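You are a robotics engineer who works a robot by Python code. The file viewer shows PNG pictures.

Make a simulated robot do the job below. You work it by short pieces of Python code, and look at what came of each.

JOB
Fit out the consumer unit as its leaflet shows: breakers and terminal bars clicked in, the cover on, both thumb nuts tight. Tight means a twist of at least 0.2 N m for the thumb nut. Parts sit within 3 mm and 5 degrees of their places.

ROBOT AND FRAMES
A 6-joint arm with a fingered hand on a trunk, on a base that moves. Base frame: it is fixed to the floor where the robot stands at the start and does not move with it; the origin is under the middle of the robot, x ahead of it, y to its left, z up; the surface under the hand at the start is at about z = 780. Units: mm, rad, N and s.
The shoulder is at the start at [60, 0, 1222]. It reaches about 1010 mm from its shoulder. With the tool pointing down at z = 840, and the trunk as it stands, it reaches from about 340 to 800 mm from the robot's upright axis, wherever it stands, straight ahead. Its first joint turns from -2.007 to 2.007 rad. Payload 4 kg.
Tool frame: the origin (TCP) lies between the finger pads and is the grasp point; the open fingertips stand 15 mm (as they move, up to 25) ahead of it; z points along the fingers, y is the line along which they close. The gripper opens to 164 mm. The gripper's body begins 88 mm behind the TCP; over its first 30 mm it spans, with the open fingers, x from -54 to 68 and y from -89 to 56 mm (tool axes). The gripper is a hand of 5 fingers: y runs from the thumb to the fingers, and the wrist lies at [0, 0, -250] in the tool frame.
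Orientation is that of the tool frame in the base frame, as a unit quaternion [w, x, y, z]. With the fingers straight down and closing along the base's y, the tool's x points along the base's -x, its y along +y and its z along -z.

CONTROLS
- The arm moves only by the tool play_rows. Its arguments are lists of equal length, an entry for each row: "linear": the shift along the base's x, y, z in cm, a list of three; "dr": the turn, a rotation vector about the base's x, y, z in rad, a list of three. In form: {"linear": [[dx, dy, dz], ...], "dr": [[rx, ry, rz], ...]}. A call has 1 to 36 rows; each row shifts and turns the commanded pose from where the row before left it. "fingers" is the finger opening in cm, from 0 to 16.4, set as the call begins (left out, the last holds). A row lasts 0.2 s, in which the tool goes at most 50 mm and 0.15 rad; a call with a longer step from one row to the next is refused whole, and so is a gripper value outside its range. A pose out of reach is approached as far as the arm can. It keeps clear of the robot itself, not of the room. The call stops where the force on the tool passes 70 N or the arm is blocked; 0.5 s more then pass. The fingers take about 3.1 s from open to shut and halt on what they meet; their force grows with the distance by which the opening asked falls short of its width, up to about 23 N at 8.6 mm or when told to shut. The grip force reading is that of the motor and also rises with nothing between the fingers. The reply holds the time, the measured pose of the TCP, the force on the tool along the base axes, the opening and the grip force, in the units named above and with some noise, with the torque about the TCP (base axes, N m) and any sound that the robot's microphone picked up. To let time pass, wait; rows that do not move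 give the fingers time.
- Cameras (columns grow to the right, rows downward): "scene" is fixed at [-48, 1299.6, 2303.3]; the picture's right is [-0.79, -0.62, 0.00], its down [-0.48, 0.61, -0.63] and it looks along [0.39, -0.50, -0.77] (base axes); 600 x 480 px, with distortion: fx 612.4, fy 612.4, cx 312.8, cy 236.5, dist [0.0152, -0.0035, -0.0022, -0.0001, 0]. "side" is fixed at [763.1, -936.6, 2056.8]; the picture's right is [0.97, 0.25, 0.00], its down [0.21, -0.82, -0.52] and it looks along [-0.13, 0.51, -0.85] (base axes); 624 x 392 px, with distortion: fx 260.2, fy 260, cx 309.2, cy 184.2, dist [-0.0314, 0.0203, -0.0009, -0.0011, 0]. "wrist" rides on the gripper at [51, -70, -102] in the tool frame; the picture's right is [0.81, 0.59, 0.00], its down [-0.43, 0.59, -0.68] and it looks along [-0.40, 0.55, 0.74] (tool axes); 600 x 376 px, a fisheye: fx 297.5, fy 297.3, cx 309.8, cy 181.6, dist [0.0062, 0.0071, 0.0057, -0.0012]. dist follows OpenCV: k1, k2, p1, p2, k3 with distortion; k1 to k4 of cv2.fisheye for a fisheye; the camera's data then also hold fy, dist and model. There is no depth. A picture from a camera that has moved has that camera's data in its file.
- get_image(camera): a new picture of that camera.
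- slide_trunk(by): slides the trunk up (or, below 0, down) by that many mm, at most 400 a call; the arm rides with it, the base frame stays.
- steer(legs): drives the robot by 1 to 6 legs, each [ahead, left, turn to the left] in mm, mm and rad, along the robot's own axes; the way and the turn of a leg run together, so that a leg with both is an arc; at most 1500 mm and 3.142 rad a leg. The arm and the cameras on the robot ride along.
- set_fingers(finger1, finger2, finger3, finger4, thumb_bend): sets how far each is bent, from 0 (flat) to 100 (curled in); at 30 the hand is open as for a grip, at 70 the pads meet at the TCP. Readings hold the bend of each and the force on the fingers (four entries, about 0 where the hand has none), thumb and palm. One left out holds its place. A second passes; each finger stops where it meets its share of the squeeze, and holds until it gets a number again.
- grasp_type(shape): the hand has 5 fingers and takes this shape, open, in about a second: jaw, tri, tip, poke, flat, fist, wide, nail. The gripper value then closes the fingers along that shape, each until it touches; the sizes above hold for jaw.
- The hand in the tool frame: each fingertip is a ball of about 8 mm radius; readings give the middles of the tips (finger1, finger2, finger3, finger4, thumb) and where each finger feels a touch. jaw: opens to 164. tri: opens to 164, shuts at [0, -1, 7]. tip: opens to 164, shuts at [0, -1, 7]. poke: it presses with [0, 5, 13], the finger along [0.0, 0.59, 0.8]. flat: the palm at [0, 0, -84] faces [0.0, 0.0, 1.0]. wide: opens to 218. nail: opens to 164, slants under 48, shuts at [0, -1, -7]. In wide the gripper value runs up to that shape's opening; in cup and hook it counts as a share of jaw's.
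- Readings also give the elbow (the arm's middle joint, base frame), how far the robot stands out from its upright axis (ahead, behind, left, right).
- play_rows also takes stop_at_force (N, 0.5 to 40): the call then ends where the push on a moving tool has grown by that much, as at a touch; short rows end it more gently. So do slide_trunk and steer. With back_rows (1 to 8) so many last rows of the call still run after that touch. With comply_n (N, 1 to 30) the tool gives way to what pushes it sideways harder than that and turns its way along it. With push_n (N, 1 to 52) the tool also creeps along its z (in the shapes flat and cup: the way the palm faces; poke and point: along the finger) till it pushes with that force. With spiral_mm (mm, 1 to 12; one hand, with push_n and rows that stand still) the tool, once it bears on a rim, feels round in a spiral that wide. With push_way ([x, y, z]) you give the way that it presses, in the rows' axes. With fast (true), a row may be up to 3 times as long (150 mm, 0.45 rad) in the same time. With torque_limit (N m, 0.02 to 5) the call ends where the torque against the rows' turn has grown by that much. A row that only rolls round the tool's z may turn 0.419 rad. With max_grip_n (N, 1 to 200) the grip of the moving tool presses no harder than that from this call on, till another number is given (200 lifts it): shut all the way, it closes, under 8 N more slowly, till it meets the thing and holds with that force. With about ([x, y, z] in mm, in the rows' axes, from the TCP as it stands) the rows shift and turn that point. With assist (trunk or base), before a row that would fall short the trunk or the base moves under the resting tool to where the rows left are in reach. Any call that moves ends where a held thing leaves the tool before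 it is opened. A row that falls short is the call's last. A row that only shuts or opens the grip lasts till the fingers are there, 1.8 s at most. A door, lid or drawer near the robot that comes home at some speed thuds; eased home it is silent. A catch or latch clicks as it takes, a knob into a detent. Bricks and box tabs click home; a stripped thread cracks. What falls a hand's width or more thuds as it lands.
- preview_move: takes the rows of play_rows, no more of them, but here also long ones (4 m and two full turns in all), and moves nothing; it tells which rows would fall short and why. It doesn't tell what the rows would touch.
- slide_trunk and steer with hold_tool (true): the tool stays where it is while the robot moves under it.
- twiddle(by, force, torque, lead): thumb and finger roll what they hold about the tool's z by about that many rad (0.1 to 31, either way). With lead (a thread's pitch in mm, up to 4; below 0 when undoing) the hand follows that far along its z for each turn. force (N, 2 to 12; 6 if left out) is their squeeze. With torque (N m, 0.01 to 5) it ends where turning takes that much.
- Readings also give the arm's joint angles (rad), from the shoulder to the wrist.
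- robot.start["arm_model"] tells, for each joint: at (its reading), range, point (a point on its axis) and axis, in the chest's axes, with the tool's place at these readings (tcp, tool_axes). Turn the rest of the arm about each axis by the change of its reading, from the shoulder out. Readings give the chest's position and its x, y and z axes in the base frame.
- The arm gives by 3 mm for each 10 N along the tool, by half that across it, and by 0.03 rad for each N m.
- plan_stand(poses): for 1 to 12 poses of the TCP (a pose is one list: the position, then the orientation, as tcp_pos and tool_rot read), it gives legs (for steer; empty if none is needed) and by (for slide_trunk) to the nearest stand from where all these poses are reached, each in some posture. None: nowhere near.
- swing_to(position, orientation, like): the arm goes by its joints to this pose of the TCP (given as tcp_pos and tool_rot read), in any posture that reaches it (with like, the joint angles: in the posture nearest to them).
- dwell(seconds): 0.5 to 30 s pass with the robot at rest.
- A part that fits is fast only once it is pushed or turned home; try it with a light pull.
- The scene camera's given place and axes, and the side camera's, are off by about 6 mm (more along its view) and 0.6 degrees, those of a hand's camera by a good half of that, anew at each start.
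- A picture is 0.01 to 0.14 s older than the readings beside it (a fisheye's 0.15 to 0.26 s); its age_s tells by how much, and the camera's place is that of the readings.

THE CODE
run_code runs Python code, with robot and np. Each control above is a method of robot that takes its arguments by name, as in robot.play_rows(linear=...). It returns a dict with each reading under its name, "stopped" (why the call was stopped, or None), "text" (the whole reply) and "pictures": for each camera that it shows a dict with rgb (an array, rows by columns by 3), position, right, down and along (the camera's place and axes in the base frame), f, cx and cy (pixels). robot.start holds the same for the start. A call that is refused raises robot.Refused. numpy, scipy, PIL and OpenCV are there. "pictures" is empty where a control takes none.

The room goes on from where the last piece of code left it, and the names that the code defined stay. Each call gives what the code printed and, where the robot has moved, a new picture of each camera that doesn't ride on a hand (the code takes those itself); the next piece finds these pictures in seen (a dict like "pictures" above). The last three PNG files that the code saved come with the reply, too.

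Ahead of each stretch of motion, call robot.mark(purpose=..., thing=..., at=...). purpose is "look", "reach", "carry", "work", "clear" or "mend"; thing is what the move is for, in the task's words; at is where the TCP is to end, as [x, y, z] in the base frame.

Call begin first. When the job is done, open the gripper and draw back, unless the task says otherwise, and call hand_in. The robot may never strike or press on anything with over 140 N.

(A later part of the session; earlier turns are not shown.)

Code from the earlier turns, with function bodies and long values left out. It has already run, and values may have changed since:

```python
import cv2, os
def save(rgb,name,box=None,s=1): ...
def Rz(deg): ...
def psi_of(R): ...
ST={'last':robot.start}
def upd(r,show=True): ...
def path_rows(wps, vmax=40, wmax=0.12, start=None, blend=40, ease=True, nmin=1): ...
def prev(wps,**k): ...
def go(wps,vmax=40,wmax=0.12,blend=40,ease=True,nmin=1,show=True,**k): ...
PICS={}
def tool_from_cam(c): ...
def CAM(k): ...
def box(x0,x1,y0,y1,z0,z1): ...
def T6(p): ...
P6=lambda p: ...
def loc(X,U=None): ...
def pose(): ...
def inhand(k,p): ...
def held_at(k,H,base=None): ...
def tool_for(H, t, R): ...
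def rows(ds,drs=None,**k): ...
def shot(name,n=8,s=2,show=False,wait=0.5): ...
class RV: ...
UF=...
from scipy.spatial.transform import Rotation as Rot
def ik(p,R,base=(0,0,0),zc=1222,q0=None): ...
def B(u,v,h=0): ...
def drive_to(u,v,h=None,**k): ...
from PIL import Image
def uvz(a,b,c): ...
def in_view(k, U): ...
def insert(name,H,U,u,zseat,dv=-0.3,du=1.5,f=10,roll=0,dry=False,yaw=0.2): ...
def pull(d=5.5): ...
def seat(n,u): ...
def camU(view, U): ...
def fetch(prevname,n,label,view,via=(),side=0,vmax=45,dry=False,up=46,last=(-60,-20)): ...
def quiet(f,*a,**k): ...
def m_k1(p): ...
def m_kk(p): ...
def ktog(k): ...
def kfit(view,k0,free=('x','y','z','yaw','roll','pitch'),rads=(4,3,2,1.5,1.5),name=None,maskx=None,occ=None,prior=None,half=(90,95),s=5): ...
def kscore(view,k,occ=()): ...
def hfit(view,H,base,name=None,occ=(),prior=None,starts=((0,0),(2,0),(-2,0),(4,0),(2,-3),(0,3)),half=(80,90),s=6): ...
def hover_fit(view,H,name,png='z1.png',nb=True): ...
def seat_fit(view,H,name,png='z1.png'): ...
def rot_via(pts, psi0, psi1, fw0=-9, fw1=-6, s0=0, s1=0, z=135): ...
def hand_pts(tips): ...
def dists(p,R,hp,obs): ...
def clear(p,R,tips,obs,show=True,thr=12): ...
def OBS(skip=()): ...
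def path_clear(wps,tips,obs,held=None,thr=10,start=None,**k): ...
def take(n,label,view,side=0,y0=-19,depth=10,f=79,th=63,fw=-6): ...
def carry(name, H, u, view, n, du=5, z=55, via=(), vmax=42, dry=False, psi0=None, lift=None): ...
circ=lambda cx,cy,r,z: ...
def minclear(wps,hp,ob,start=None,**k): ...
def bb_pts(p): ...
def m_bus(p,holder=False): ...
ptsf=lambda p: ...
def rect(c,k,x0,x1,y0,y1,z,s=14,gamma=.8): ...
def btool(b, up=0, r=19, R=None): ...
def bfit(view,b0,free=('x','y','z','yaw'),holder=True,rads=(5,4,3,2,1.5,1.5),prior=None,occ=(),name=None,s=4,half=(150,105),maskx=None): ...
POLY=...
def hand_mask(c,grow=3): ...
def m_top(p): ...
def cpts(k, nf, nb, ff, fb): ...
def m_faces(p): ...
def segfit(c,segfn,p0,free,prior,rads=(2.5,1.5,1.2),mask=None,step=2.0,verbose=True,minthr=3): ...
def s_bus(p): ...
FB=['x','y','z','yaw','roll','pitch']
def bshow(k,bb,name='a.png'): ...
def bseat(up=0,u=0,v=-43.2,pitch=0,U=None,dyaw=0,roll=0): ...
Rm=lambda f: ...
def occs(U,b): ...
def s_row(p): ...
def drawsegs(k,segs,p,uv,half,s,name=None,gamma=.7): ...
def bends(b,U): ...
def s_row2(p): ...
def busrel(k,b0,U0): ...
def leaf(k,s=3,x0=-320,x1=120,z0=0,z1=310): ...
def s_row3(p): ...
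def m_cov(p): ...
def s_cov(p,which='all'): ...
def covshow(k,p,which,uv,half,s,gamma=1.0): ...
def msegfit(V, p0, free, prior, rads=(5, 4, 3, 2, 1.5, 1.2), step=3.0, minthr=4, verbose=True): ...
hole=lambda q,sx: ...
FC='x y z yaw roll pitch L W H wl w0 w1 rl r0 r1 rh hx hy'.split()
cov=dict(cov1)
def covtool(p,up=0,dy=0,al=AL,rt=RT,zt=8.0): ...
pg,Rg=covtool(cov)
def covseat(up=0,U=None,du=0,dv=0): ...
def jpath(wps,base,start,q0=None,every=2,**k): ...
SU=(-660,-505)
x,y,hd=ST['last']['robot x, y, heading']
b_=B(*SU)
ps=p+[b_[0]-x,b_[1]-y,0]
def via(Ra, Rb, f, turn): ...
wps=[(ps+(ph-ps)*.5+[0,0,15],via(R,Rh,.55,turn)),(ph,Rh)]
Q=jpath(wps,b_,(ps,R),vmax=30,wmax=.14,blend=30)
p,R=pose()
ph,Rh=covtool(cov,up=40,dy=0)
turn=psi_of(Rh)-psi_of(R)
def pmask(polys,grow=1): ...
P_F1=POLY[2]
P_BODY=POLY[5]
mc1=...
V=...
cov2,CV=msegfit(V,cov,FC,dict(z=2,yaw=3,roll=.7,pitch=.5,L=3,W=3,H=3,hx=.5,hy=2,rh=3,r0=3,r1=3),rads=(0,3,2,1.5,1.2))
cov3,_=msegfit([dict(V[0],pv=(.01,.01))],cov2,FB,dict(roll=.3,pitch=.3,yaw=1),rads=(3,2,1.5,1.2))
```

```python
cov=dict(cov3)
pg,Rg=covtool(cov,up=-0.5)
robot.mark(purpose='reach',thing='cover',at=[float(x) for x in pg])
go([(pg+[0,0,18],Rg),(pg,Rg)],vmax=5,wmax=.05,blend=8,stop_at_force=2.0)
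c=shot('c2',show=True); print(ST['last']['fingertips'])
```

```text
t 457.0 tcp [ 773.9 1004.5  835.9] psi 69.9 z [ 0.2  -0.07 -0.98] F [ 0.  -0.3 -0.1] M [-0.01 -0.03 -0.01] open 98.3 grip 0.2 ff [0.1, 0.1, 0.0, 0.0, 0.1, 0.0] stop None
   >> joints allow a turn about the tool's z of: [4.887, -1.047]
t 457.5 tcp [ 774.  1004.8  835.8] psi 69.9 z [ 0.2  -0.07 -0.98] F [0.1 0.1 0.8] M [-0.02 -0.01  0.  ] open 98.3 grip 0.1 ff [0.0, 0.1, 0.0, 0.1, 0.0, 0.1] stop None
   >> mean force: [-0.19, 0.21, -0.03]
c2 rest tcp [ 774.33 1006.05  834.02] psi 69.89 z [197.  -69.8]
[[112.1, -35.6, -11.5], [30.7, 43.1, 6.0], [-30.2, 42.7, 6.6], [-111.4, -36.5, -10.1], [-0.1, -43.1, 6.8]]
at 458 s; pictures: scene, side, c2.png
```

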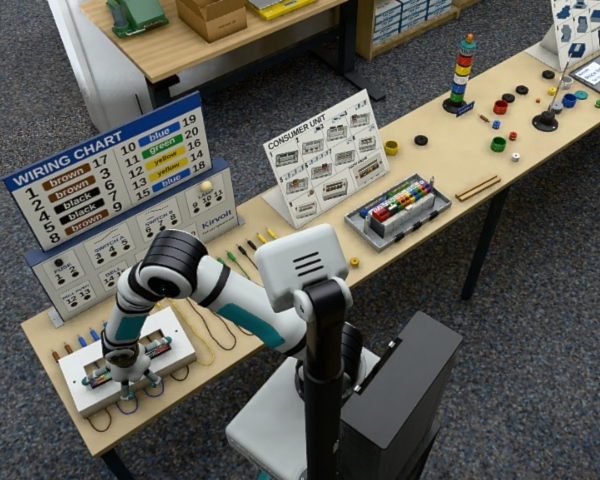

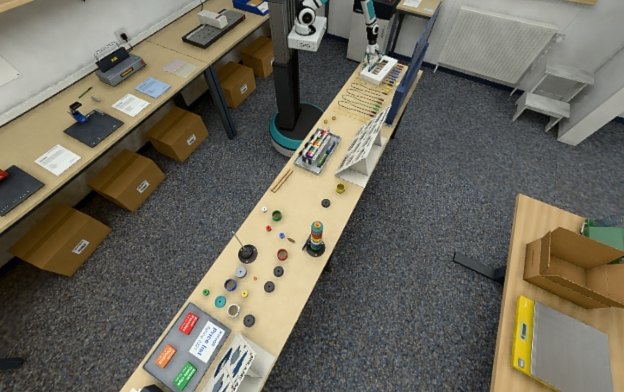

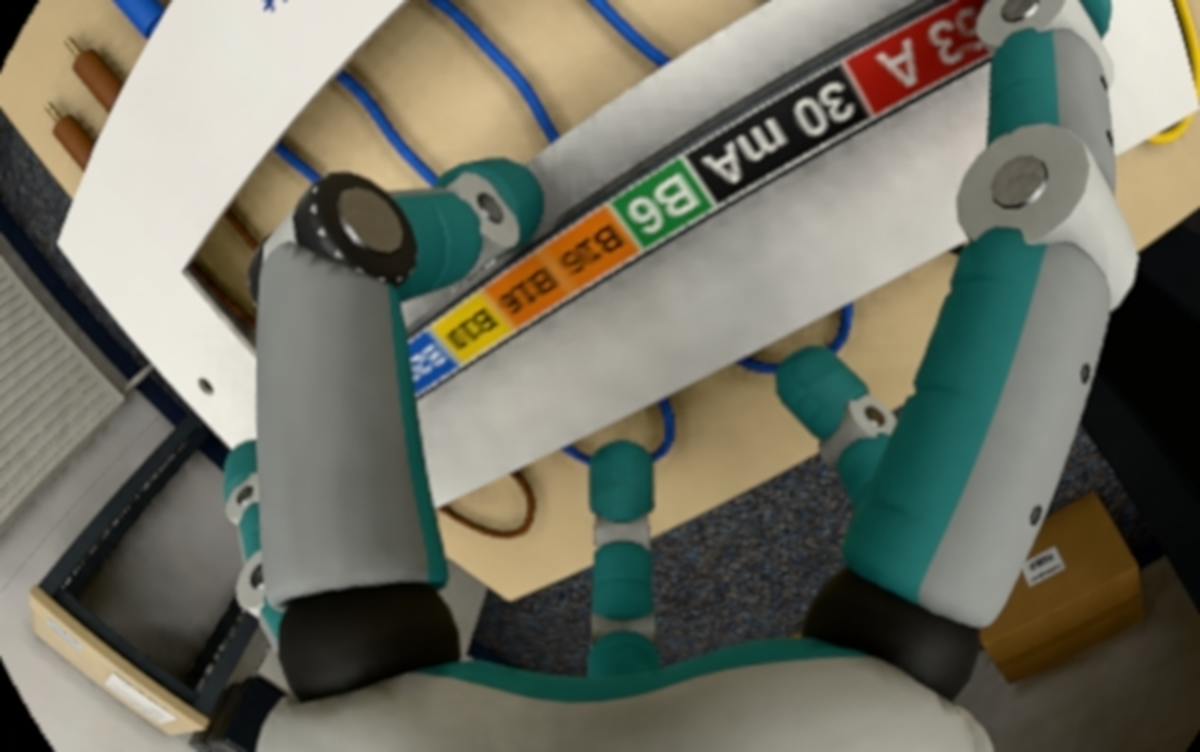

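```python
def covfit(k,p0,mask,which='tb tf tr wf wb wr rb1 rf0',prior=None,rads=(4,3,2,1.5,1.2),pts=None):
    pr=dict(x=3,y=3,z=3,roll=3,pitch=3,yaw=2); pr.update(prior or {})
    v=dict(c=k,seg=lambda p:s_cov(p,which),mask=mask)
    if pts: v['pts']=pts
    return msegfit([v],p0,FB,pr,rads=rads)[0]
def tips_in(k,p):
    pt,Rt=tool_from_cam(CAM(k)); t,R=T6(P6(p)); T=np.array(PICS[k]['state']['fingertips'])
    o=(T@Rt.T+pt-t)@R-[0,0,p['H']]; print(o.round(1)); return o
cv2_=covfit('c2',cov,mc1,pts=lambda q:[(hole(q,1),(102.5,192.5))])
tips_in('c2',cv2_); print(cv2_['z']+cv2_['H'])
Image.fromarray(covshow('c2',cv2_,'tb tf tl tr wf wb wr rb1 rf0 rf1 rl',(300,135),(300,135),3)).save('a.png')
```

```text
cost 11.9 x=833.06(0.17) y=982.80(0.36) z=777.78(0.20) yaw=69.88(0.06) roll=-0.14(0.13) pitch=-0.11(0.15) off: []
[[ 0. -0.  0. -0.  0.  0.]]
[[-110.4   30.5   26.2]
 [ -29.   103.9   -7.2]
 [  31.9  103.4   -7.7]
 [ 113.1   29.4   25. ]
 [   1.9   19.4    9.8]]
826.5768469310499
at 458 s; pictures: a.png
```

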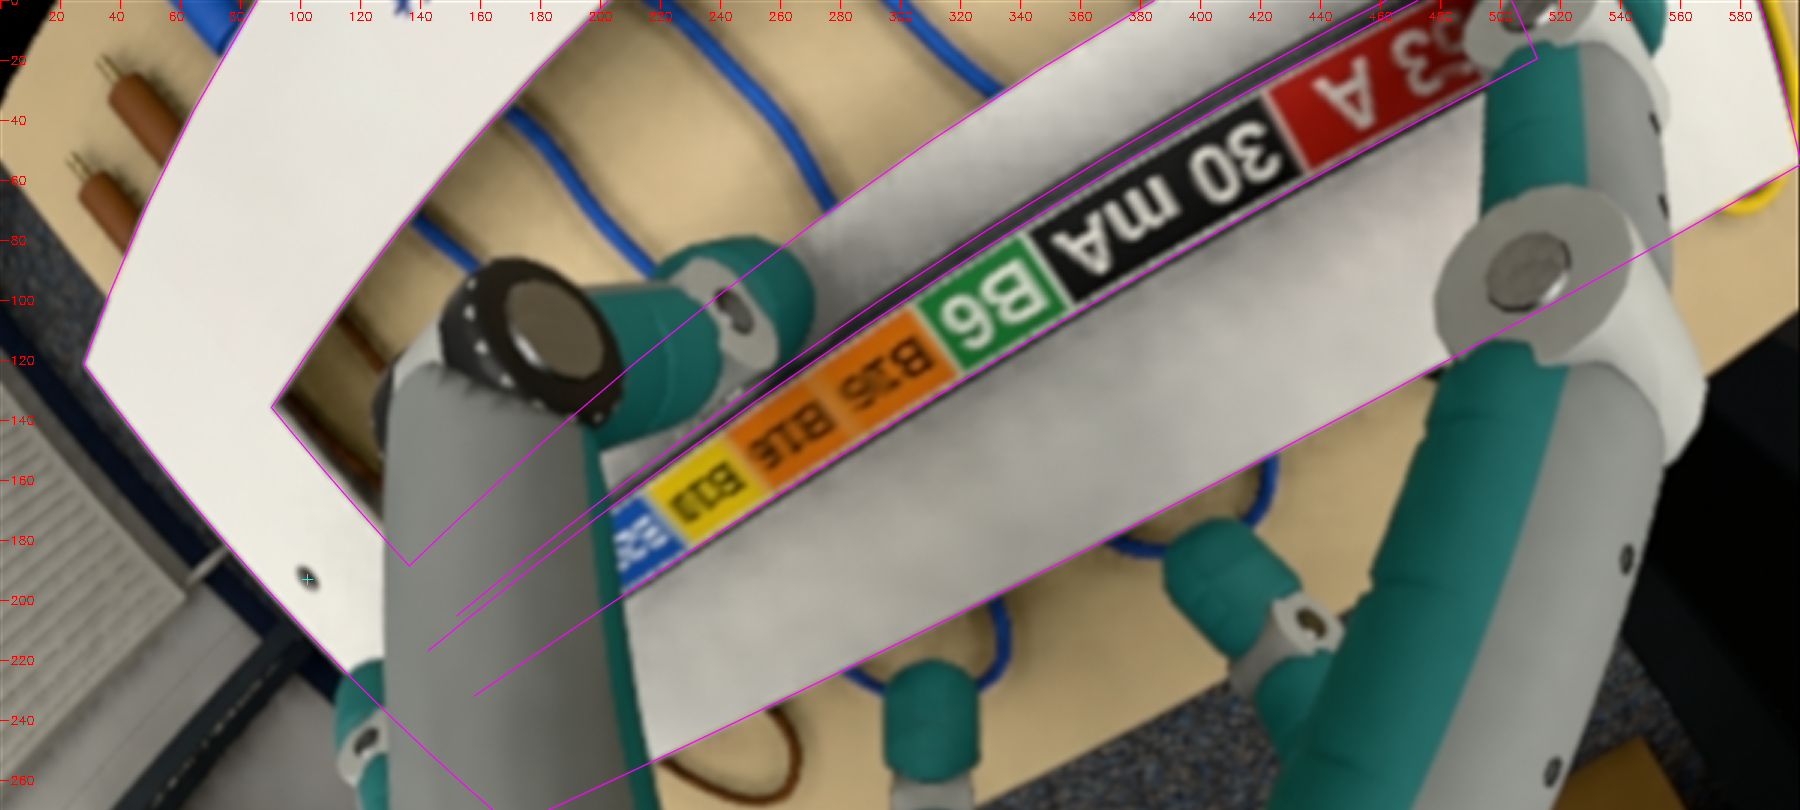

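```python
t,Rc=T6(P6(cv2_))
rows([Rc@[-0.8,0,-1.1],Rc@[-0.8,0,-1.1]],stop_at_force=2.5)
upd(robot.set_fingers(finger2=63,finger3=63,thumb_bend=63))
c=shot('c3',wait=1.0); print(ST['last']['fingertips'],ST['last']['bend'])
save(c['rgb'],'a.png',None,2)
```

```text
t 458.2 tcp [ 775.  1003.4  834.9] psi 69.9 z [ 0.2  -0.07 -0.98] F [0.2 0.  1.8] M [-0.02 -0.09 -0.02] open 98.3 grip 0.6 ff [0.1, 0.0, 0.0, 0.0, 1.7, 0.1] stop None
   >> touch: [-, -, -, -, [1.4, -45.1, 14.7]] | joints allow a turn about the tool's z of: [4.887, -1.047]
t 459.5 tcp [ 775.  1003.1  836.5] psi 70.0 z [ 0.21 -0.08 -0.97] F [-2.6  0.  10.6] M [-0.16 -0.5  -0.01] open 98.6 grip 10.6 ff [0.1, 3.3, 3.5, 0.0, 13.6, 0.0] stop None
   >> mean force: [-0.03, -0.1, 6.88] | touch: [-, [20.9, 24.4, 9.8], [-20.9, 24.0, 11.0], -, [0.4, -41.1, 16.2]]
t 460.5 tcp [ 775.2 1003.   836.6] psi 70.0 z [ 0.21 -0.08 -0.97] F [-3.1  2.2  8.6] M [-0.11 -0.33 -0.05] open 98.6 grip 8.2 ff [0.1, 3.4, 2.7, 0.0, 11.6, 0.1] stop None
   >> mean force: [-3.26, 0.83, 9.24] | touch: [-, [20.9, 23.6, 10.8], [-21.0, 23.5, 11.4], -, [-0.2, -40.3, 16.5]]
c3 rest tcp [ 776.12 1003.38  837.16] psi 70.13 z [212.3 -74.5]
[[112.1, -35.6, -11.5], [21.2, 29.0, 9.4], [-21.1, 30.1, 10.5], [-111.4, -36.5, -10.1], [-0.3, -40.0, 10.0]] [1.0, 56.0, 55.0, 5.0, 58.0]
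at 460 s; pictures: scene, side, a.png
```

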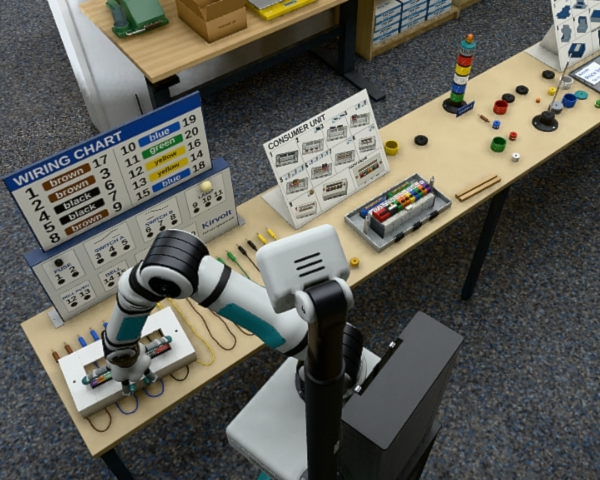

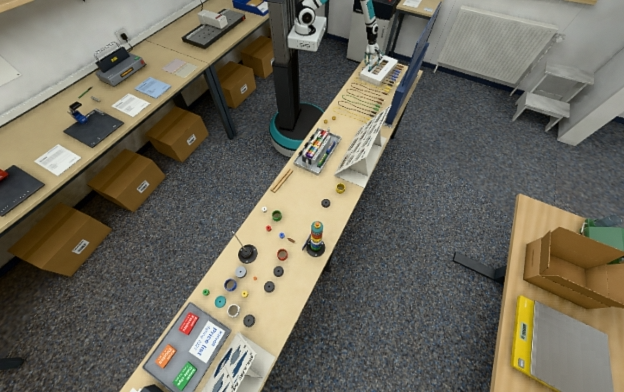

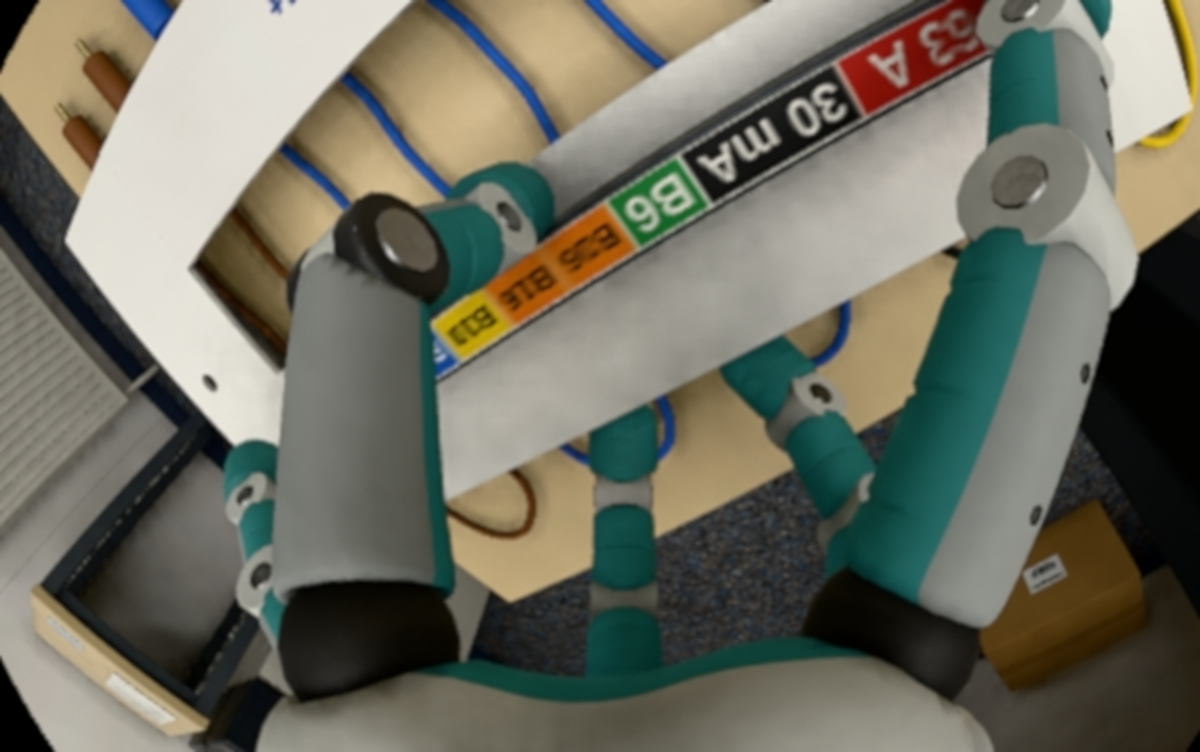

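```python
rows([[0,0,1.6],[0,0,1.6]])
upd(robot.set_fingers(finger2=66,finger3=66,thumb_bend=64))
c=shot('c4',wait=0.7); print(ST['last']['fingertips'],ST['last']['bend'])
mc4=pmask([[(135,300),(140,140),(165,112),(172,98),(195,94),(225,95),(238,79),(262,80),(279,98),(274,122),(240,146),(218,160),(228,290),(230,376),(128,376)],
 [(358,182),(380,166),(398,168),(425,195),(450,230),(415,285),(380,215)],[(292,215),(311,200),(332,210),(332,340),(292,340)],P_F1,P_BODY,POLY[3]],3)
cv4=covfit('c4',cv2_,mc4); tips_in('c4',cv4); print(cv4['z']+cv4['H'])
save(c['rgb'],'a.png',None,2)
```

```text
t 461.0 tcp [ 775.8 1003.   837.7] psi 70.0 z [ 0.21 -0.08 -0.97] F [-0.9 -1.   3.2] M [-0.08 -0.12 -0.08] open 98.6 grip 5.9 ff [0.1, 2.6, 2.1, 0.0, 7.3, 0.1] stop None
   >> touch: [-, [21.3, 23.0, 11.2], [-21.0, 23.0, 10.6], -, [-0.4, -38.3, 14.3]] | joints allow a turn about the tool's z of: [4.887, -1.047]
t 461.9 tcp [ 776.3 1004.9  838.6] psi 70.1 z [ 0.2  -0.07 -0.98] F [ 1.1 -1.   7.2] M [0.01 0.02 0.02] open 98.6 grip 12.9 ff [0.1, 5.5, 5.3, 0.1, 15.3, 0.1] stop None
   >> mean force: [1.02, -1.0, 4.89] | touch: [-, [20.0, 23.7, 12.8], [-20.1, 23.5, 12.9], -, [0.3, -36.0, 11.4]]
t 462.6 tcp [ 776.3 1004.9  838.5] psi 70.1 z [ 0.2  -0.07 -0.98] F [ 1.6 -0.7  7.1] M [-0.03  0.02 -0.02] open 98.6 grip 12.6 ff [0.0, 5.4, 5.4, 0.0, 15.3, 0.0] stop None
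   >> mean force: [1.09, -0.87, 6.51] | touch: [-, [20.2, 24.1, 12.9], [-20.1, 24.0, 12.9], -, [-0.3, -35.7, 11.4]]
c4 rest tcp [ 775.81 1003.88  839.73] psi 69.92 z [198.6 -72. ]
[[112.1, -35.6, -11.5], [19.8, 30.0, 11.5], [-20.5, 30.3, 11.9], [-111.4, -36.5, -10.1], [0.4, -37.7, 10.7]] [1.0, 55.0, 55.0, 5.0, 59.0]
cost 23.2 x=834.81(0.25) y=983.00(0.52) z=780.40(0.26) yaw=69.73(0.08) roll=-0.09(0.18) pitch=0.63(0.18) off: [(0, 4, 19, -0.4), (0, 5, 13, 1.3), (0, 7, 28, 0.9)]
[[-0. -0. -0.  0. -0. -0.]]
[[-113.7   29.7   28. ]
 [ -21.2   89.3   -7.1]
 [  19.1   89.7   -7.1]
 [ 109.8   29.3   29.4]
 [  -1.7   23.4    8.1]]
829.1974487060908
at 463 s; pictures: scene, side, a.png
```

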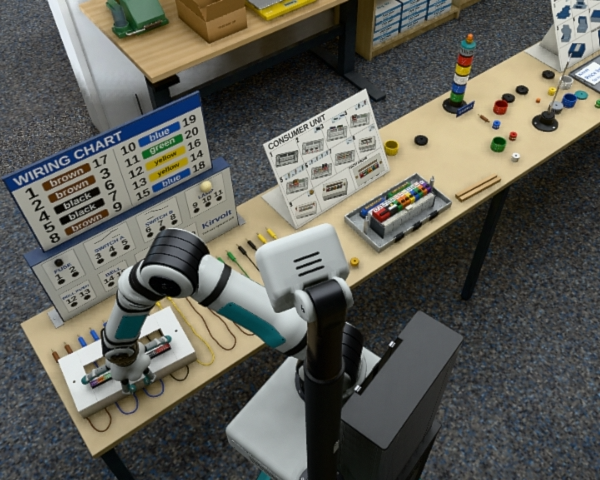

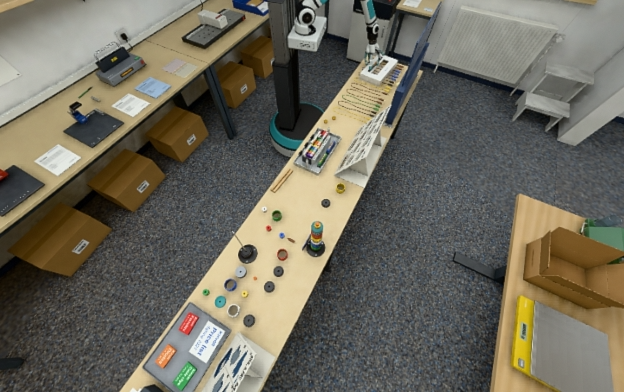

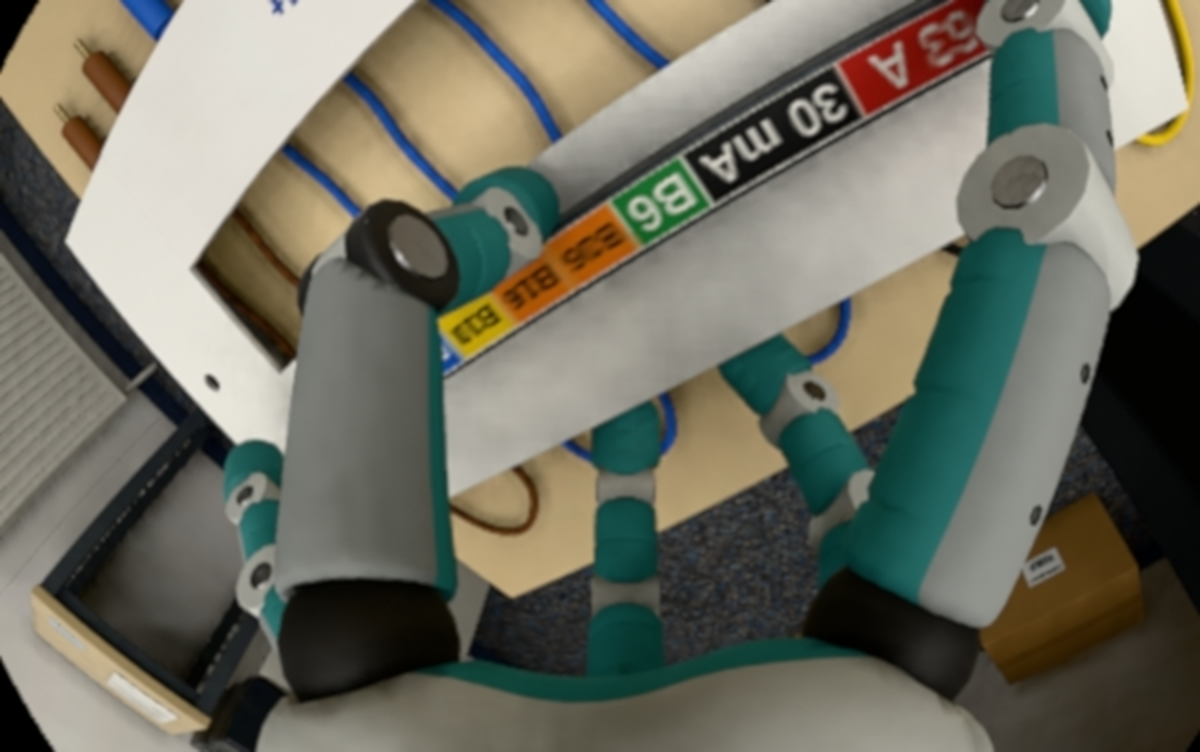

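```python
p,R=pose(); robot.mark(purpose='carry',thing='cover',at=[float(x) for x in p+[0,0,40]])
rows([[0,0,z] for z in(2,3,4,5,6,8,8,4)])
c=shot('c5',wait=0.7); print(ST['last']['fingertips'],ST['last']['bend'])
H_c4=inhand('c4',cv4)
cv5=covfit('c5',held_at('c5',H_c4,cv4),mc4,rads=(8,6,4,3,2,1.5,1.2),prior=dict(roll=6)); tips_in('c5',cv5); print(cv5['z'])
Image.fromarray(covshow('c5',cv5,'tb tf tl tr wf wb wr rb1 rf0 rf1 rl',(300,135),(300,135),3)).save('a.png')
```

```text
t 464.7 tcp [ 774.  1002.7  877. ] psi 70.2 z [ 0.2  -0.07 -0.98] F [ 0.2 -0.6 -2.3] M [0.07 0.2  0.03] open 98.5 grip 11.2 ff [0.0, 5.5, 5.6, 0.0, 11.2, 0.0] stop None
   >> touch: [-, [20.7, 25.3, 13.0], [-19.6, 25.0, 12.7], -, [-0.1, -32.5, 9.8]] | joints allow a turn about the tool's z of: [4.887, -1.047]
t 465.4 tcp [ 773.9 1002.7  876.8] psi 70.2 z [ 0.2  -0.07 -0.98] F [ 1.  0. -3.] M [0.05 0.16 0.04] open 98.5 grip 10.9 ff [0.1, 5.5, 5.7, 0.0, 11.1, 0.1] stop None
   >> mean force: [0.16, 0.01, -3.03] | touch: [-, [19.7, 24.8, 12.9], [-20.6, 24.8, 13.1], -, [-1.0, -32.3, 9.8]]
c5 rest tcp [ 774.23 1002.58  876.06] psi 70.02 z [201.  -70.2]
[[112.1, -35.6, -11.5], [19.9, 30.8, 11.1], [-20.2, 31.4, 11.9], [-111.4, -36.5, -10.1], [0.0, -37.3, 10.7]] [1.0, 55.0, 55.0, 5.0, 60.0]
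cost 14.9 x=832.61(0.20) y=981.07(0.37) z=815.89(0.24) yaw=70.14(0.07) roll=-0.81(0.16) pitch=-0.36(0.16) off: [(0, 7, 23, -1.4)]
[[0. 0. 0. 0. 0. 0.]]
[[-111.3   28.9   31. ]
 [ -19.1   89.4   -4.7]
 [  21.    89.7   -5.7]
 [ 112.2   27.4   29. ]
 [   0.7   22.7    9.2]]
815.890756349584
at 465 s; pictures: scene, side, a.png
```

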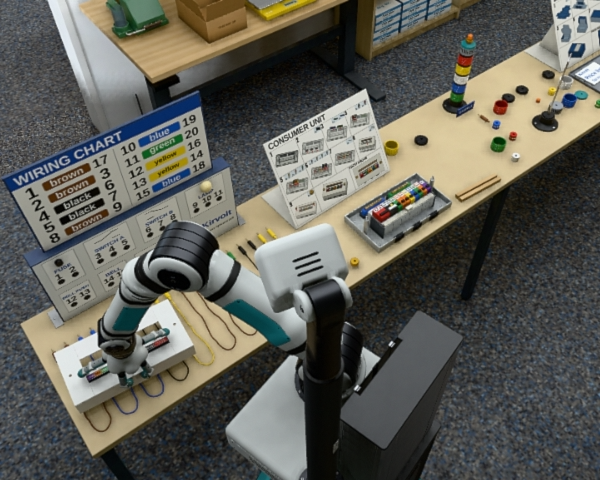

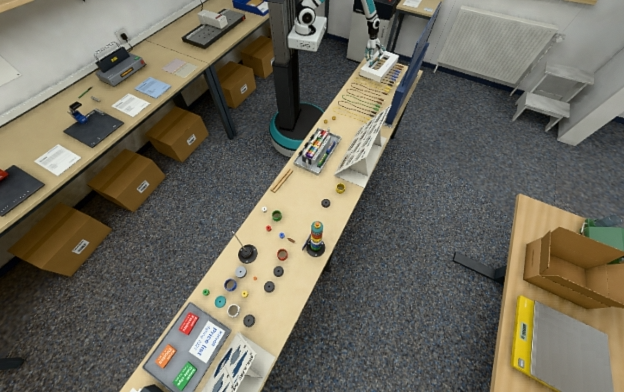

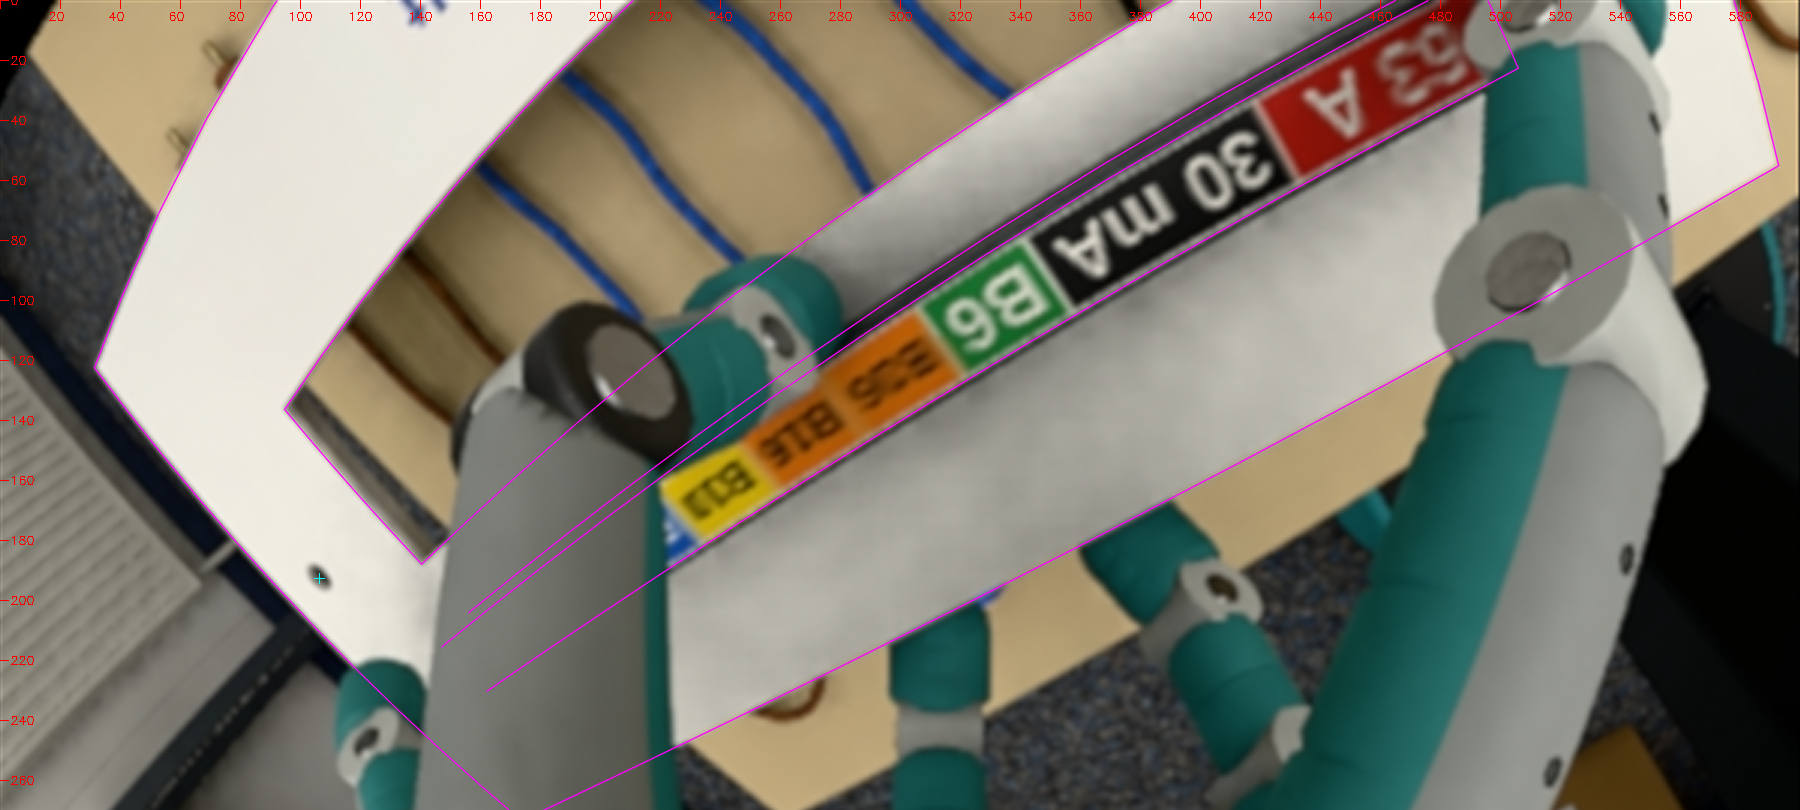

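```python
HC=inhand('c5',cv5); cov=dict(cv5)
SP=(-100,-470)
phU,RhU=tool_for(HC,*T6(P6(covseat(up=84))))
x,y,hd=ST['last']['robot x, y, heading']; bp=B(*SP); off=np.array([x-bp[0],y-bp[1],0]); pe=phU+off
p,R=pose(); turn=psi_of(RhU)-psi_of(R); print(turn,loc(p,UF),loc(pe,UF),loc(phU,UF))
wps=[(p+uvz(25,-5,45),via(R,RhU,.10,turn)),(p+(pe-p)*[.45,.45,1],via(R,RhU,.5,turn)),(pe,RhU)]
Q=jpath(wps,(x,y,hd),(p,R),vmax=30,wmax=.125,blend=40)
cpts_=[(a,b,z) for a in np.linspace(-160.6,160.6,9) for b in(-85,0,85) for z in(0,48.8)]
ob=OBS(); ob['board']=([box(-1060,-400,270,300,0,500),box(-1200,-270,-140,280,0,12),box(-330,-230,-90,-15,0,22)],P6(UF))
path_clear(wps,ST['last']['fingertips'],ob,held=(HC,cpts_),thr=80,vmax=30,wmax=.125,blend=40)
prev(wps)
```

```text
-174.26019494882456 [-956.62  -21.88   96.26] [-536.63   24.43  170.75] [  0.78  61.76 170.75]
rows 26 max step [0.05 0.04 0.   0.02 0.02 0.04 0.1 ] min q6 0.36 q7 -1.95 -0.18 end [ 0.48  0.66  0.    1.78 -0.05  0.9  -0.18]
path: [('board', 'f2', 62.5, 0), ('board', 'f3', 61.7, 0), ('board', 'th', 77.4, 0), ('board', 'held', 25.5, 0)] of 26
27 rows: every row is in reach
fingertips at the last pose, as now bent (base frame): [[712.0, 701.0, 969.0], [749.0, 597.0, 932.0], [739.0, 558.0, 932.0], [657.0, 485.0, 967.0], [679.0, 594.0, 947.0]]
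at 465 s; pictures: scene, side
```

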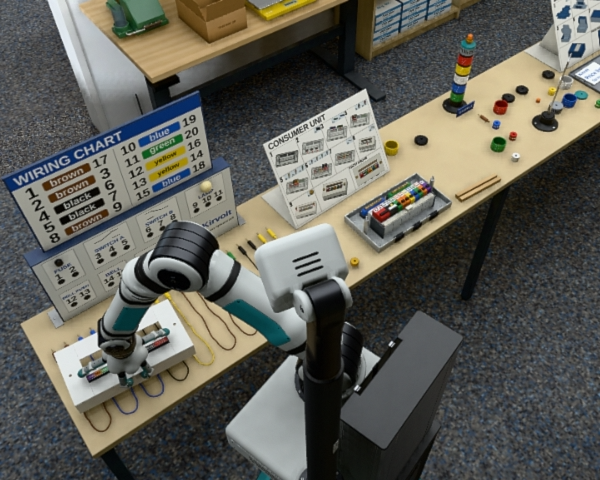

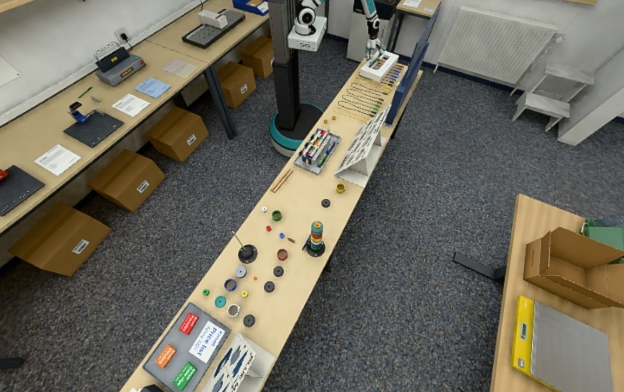

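```python
robot.mark(purpose='carry',thing='cover',at=[float(a) for a in tool_for(HC,*T6(P6(covseat())))[0]])
go(wps,vmax=30,wmax=.125,blend=40)
c=shot('c6',wait=0)
cv6=covfit('c6',held_at('c6',HC,cov),mc4,rads=(6,4,3,2,1.5,1.2),prior=dict(roll=6)); tips_in('c6',cv6); print(cv6['z'])
Image.fromarray(covshow('c6',cv6,'tb tf tl tr wf wb wr rb1 rf0 rf1 rl',(300,188),(300,188),2.5)).save('a.png')
```

```text
t 471.0 tcp [717.5 581.4 948.5] psi -104.3 z [-0.2   0.05 -0.98] F [ 0.5  0.3 -2.2] M [-0.07 -0.15  0.  ] open 98.5 grip 10.5 ff [0.0, 5.0, 5.3, 0.0, 10.3, 0.0] stop None
   >> touch: [-, [19.3, 25.4, 12.5], [-18.9, 26.1, 13.2], -, [-0.1, -31.3, 9.5]] | joints allow a turn about the tool's z of: [3.142, -2.793]
c6 rest tcp [718.4  583.81 948.29] psi -104.31 z [-198.1   49.5]
cost 20.5 x=657.79(0.16) y=598.95(0.35) z=884.53(0.23) yaw=-104.22(0.08) roll=-1.54(0.16) pitch=-0.81(0.15) off: [(0, 3, 37, -0.4), (0, 4, 20, 0.6), (0, 7, 32, -1.1)]
[[ 0.  0.  0.  0. -0. -0.]]
[[-111.2   27.8   35.7]
 [ -18.9   89.1   -0.6]
 [  19.5   88.7   -1.4]
 [ 112.3   26.5   31.6]
 [   0.5   24.    11.7]]
884.5294850950376
at 471 s; pictures: scene, side, a.png
```

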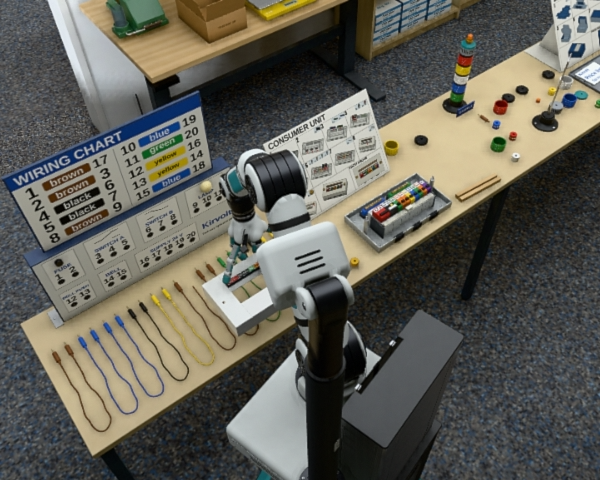

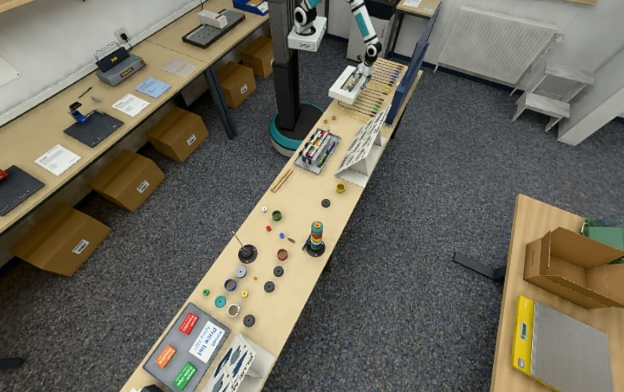

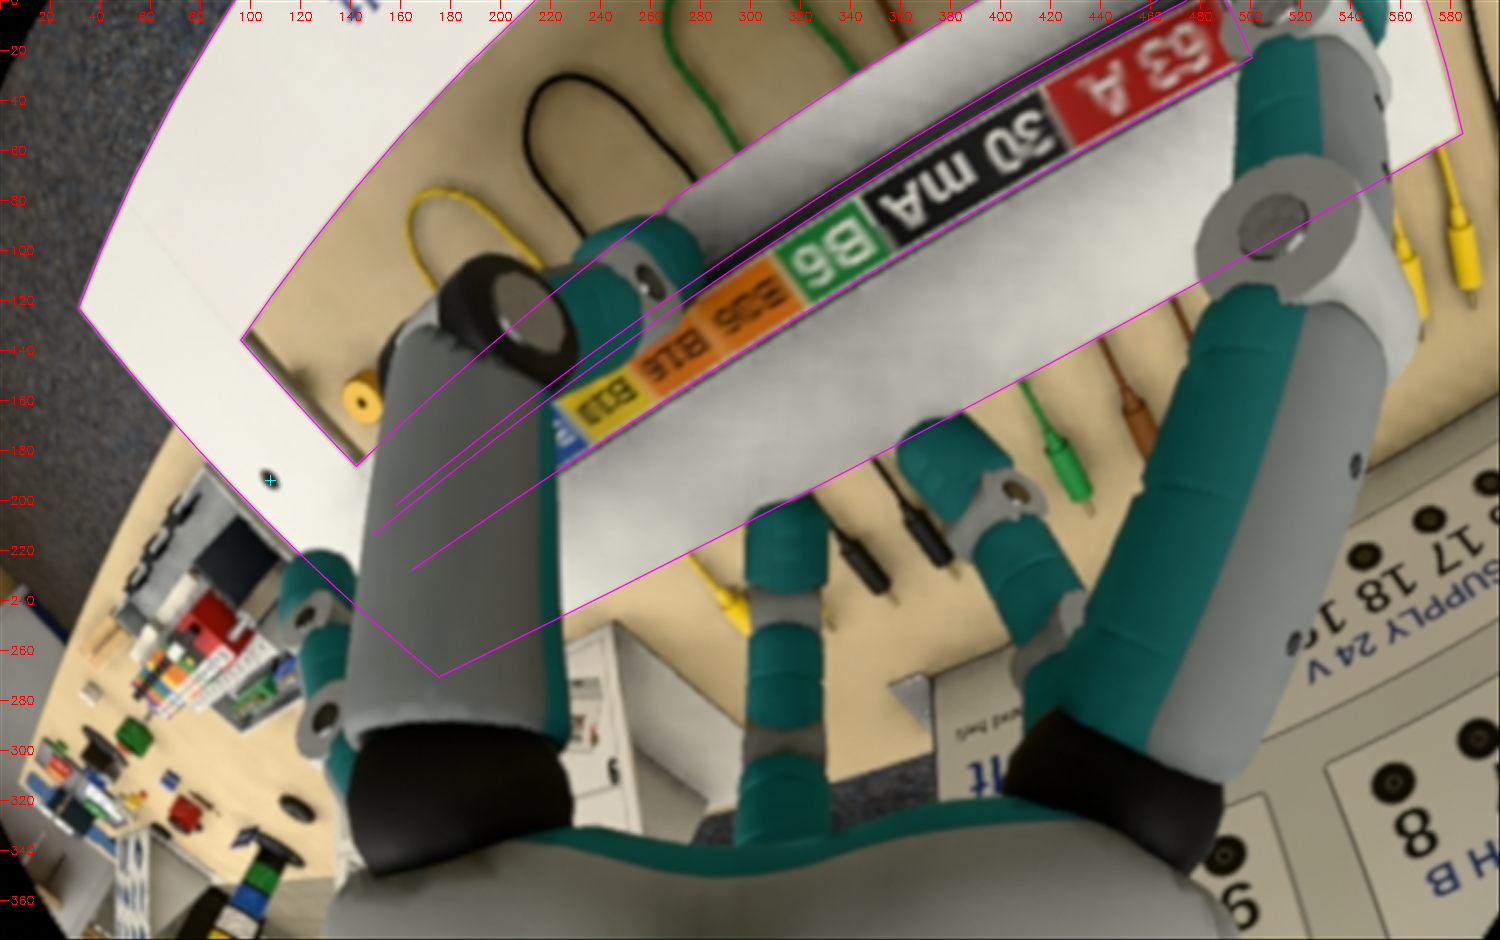

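```python
p,R=pose(); robot.mark(purpose='mend',thing='cover',at=[float(x) for x in p+[0,0,-107]])
rows([[0,0,-z] for z in(8,16,22,22,16,9,5,4,3,2)])
c=shot('c7',wait=0); print(ST['last']['fingertips'],ST['last']['bend'])
cv7=covfit('c7',held_at('c7',inhand('c6',cv6),cov),mc4,rads=(8,6,4,3,2,1.5,1.2),prior=dict(roll=6)); tips_in('c7',cv7); print(cv7['z'],loc([cv7['x'],cv7['y'],cv7['z']],UF))
Image.fromarray(covshow('c7',cv7,'tb tf tl tr wf wb wr rb1 rf0 rf1 rl',(300,188),(300,188),2.5)).save('a.png')
print(PICS['c6']['state']['fingertips'],PICS['c6']['state']['bend'])
```

```text
t 473.2 tcp [717.  585.4 847.7] psi -104.2 z [-0.19  0.06 -0.98] F [-1.3  0.5  5.8] M [-0.02 -0.18  0.02] open 98.5 grip 12.8 ff [0.0, 5.9, 5.7, 0.1, 12.7, 0.1] stop None
   >> touch: [-, [19.1, 25.0, 13.1], [-18.7, 25.2, 13.3], -, [1.2, -32.4, 10.3]] | joints allow a turn about the tool's z of: [3.142, -2.793]
c7 rest tcp [716.87 585.05 847.72] psi -104.41 z [-195.8   55.6]
[[112.1, -35.6, -11.5], [18.5, 29.9, 11.7], [-19.1, 31.2, 10.9], [-111.4, -36.5, -10.1], [0.1, -37.4, 10.8]] [1.0, 55.0, 55.0, 5.0, 60.0]
cost 12.0 x=657.31(0.16) y=600.87(0.35) z=783.38(0.22) yaw=-104.32(0.07) roll=-0.43(0.15) pitch=-0.10(0.15) off: [(0, 4, 20, 0.5), (0, 7, 17, -1.4)]
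[[-0. -0.  0. -0.  0.  0.]]
[[-111.4   28.8   35. ]
 [ -17.8   88.2   -1.2]
 [  19.8   89.5   -0.9]
 [ 112.1   27.    32.3]
 [   0.5   22.3   12.7]]
783.3816580702891 [-538.51  -36.68    3.58]
[[112.1, -35.6, -11.5], [19.4, 31.0, 12.2], [-19.0, 30.7, 12.5], [-111.4, -36.5, -10.1], [0.1, -35.3, 11.4]] [1.0, 55.0, 55.0, 5.0, 60.0]
at 473 s; pictures: scene, side, a.png
```

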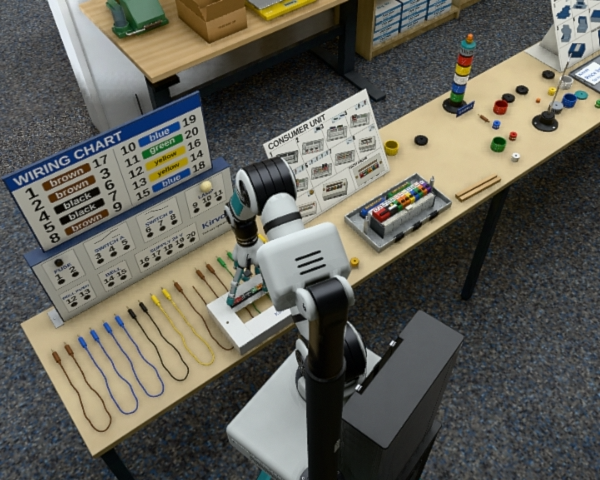

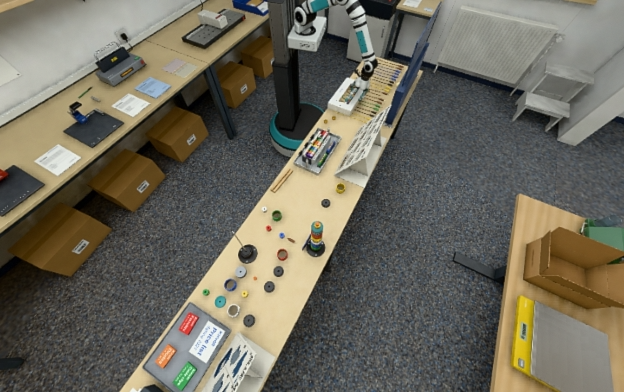

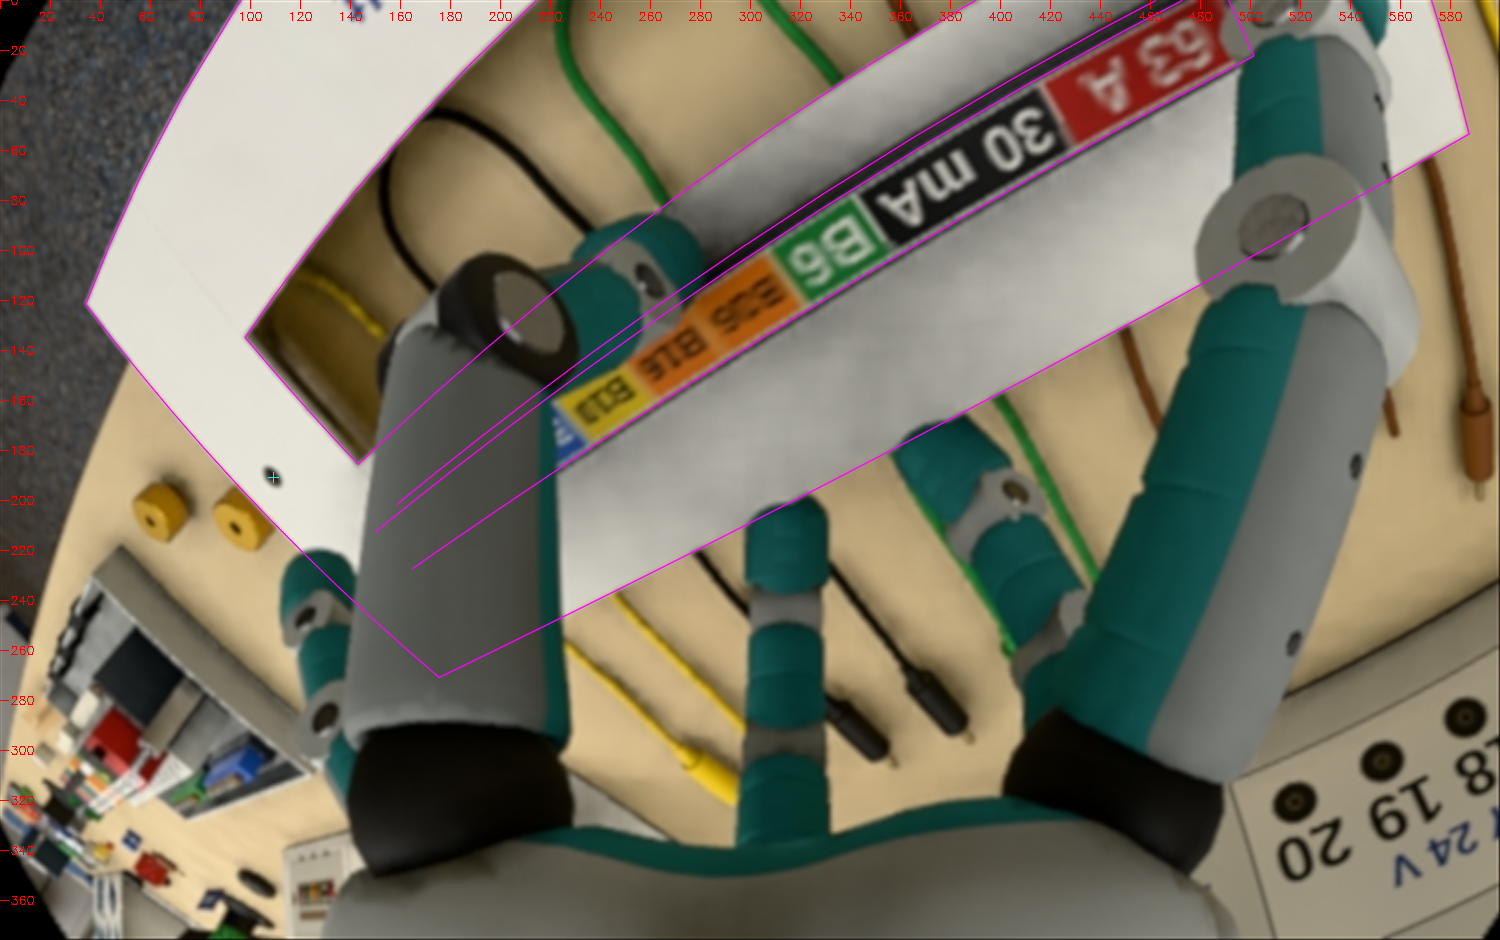

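```python
pg,Rg=covtool(cv7,up=1.3,dy=-0.3,al=np.radians(17),rt=38.2)
robot.mark(purpose='mend',thing='cover',at=[float(x) for x in pg])
upd(robot.set_fingers(finger2=51,finger3=51,thumb_bend=54))
p,R=pose(); print(pg-p,ST['last']['fingertips'])
go([(pg,Rg)],vmax=4,wmax=.03,blend=5)
c=shot('c8',wait=0); print(ST['last']['fingertips'],ST['last']['bend'])
cv8=covfit('c8',cv7,mc1|mc4,rads=(5,4,3,2,1.5,1.2)); tips_in('c8',cv8); print(cv8['z'],loc([cv8['x'],cv8['y'],cv8['z']],UF))
Image.fromarray(covshow('c8',cv8,'tb tf tl tr wf wb wr rb1 rf0 rf1 rl',(300,188),(300,188),2.5)).save('a.png')
```

```text
t 475.3 tcp [717.1 585.4 843.4] psi -104.3 z [-0.2   0.06 -0.98] F [-0.9 -0.1  0. ] M [0.   0.02 0.01] open 97.9 grip 0.5 ff [0.0, 0.1, 0.0, 0.0, 0.2, 0.1] stop None
   >> mean force: [-0.83, 0.24, 0.52]
[ 0.8   0.1  -6.87] [[112.1, -35.6, -11.5], [26.6, 37.6, 7.4], [-26.5, 37.9, 8.1], [-111.4, -36.5, -10.1], [0.3, -39.4, 7.0]]
t 476.8 tcp [718.  584.8 835.6] psi -104.5 z [-0.29  0.07 -0.95] F [ 0.1 -0.3  0.2] M [ 0.   -0.01  0.02] open 97.9 grip 0.6 ff [0.1, 0.0, 0.0, 0.0, 0.4, 0.1] stop None
   >> touch: [-, -, -, -, [0.4, -33.9, 2.5]] | joints allow a turn about the tool's z of: [3.142, -2.793]
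c8 rest tcp [717.95 584.55 836.41] psi -104.52 z [-286.6   66.7]
[[112.1, -35.6, -11.5], [27.5, 36.7, 7.6], [-26.5, 37.9, 8.1], [-111.4, -36.5, -10.1], [0.2, -40.7, 7.4]] [1.0, 51.0, 51.0, 5.0, 54.0]
cost 13.9 x=658.30(0.17) y=599.69(0.39) z=782.22(0.21) yaw=-104.07(0.07) roll=0.65(0.15) pitch=-0.61(0.15) off: [(0, 4, 20, 0.7), (0, 7, 17, -1.3)]
[[-0.  0.  0. -0.  0. -0.]]
[[-111.4   32.4   26.9]
 [ -26.6   94.9  -13.7]
 [  27.4   95.6  -14.7]
 [ 112.    29.8   25. ]
 [   0.3   21.1   10.1]]
782.2192828241749 [-537.6   -35.43    2.41]
at 477 s; pictures: scene, side, a.png
```

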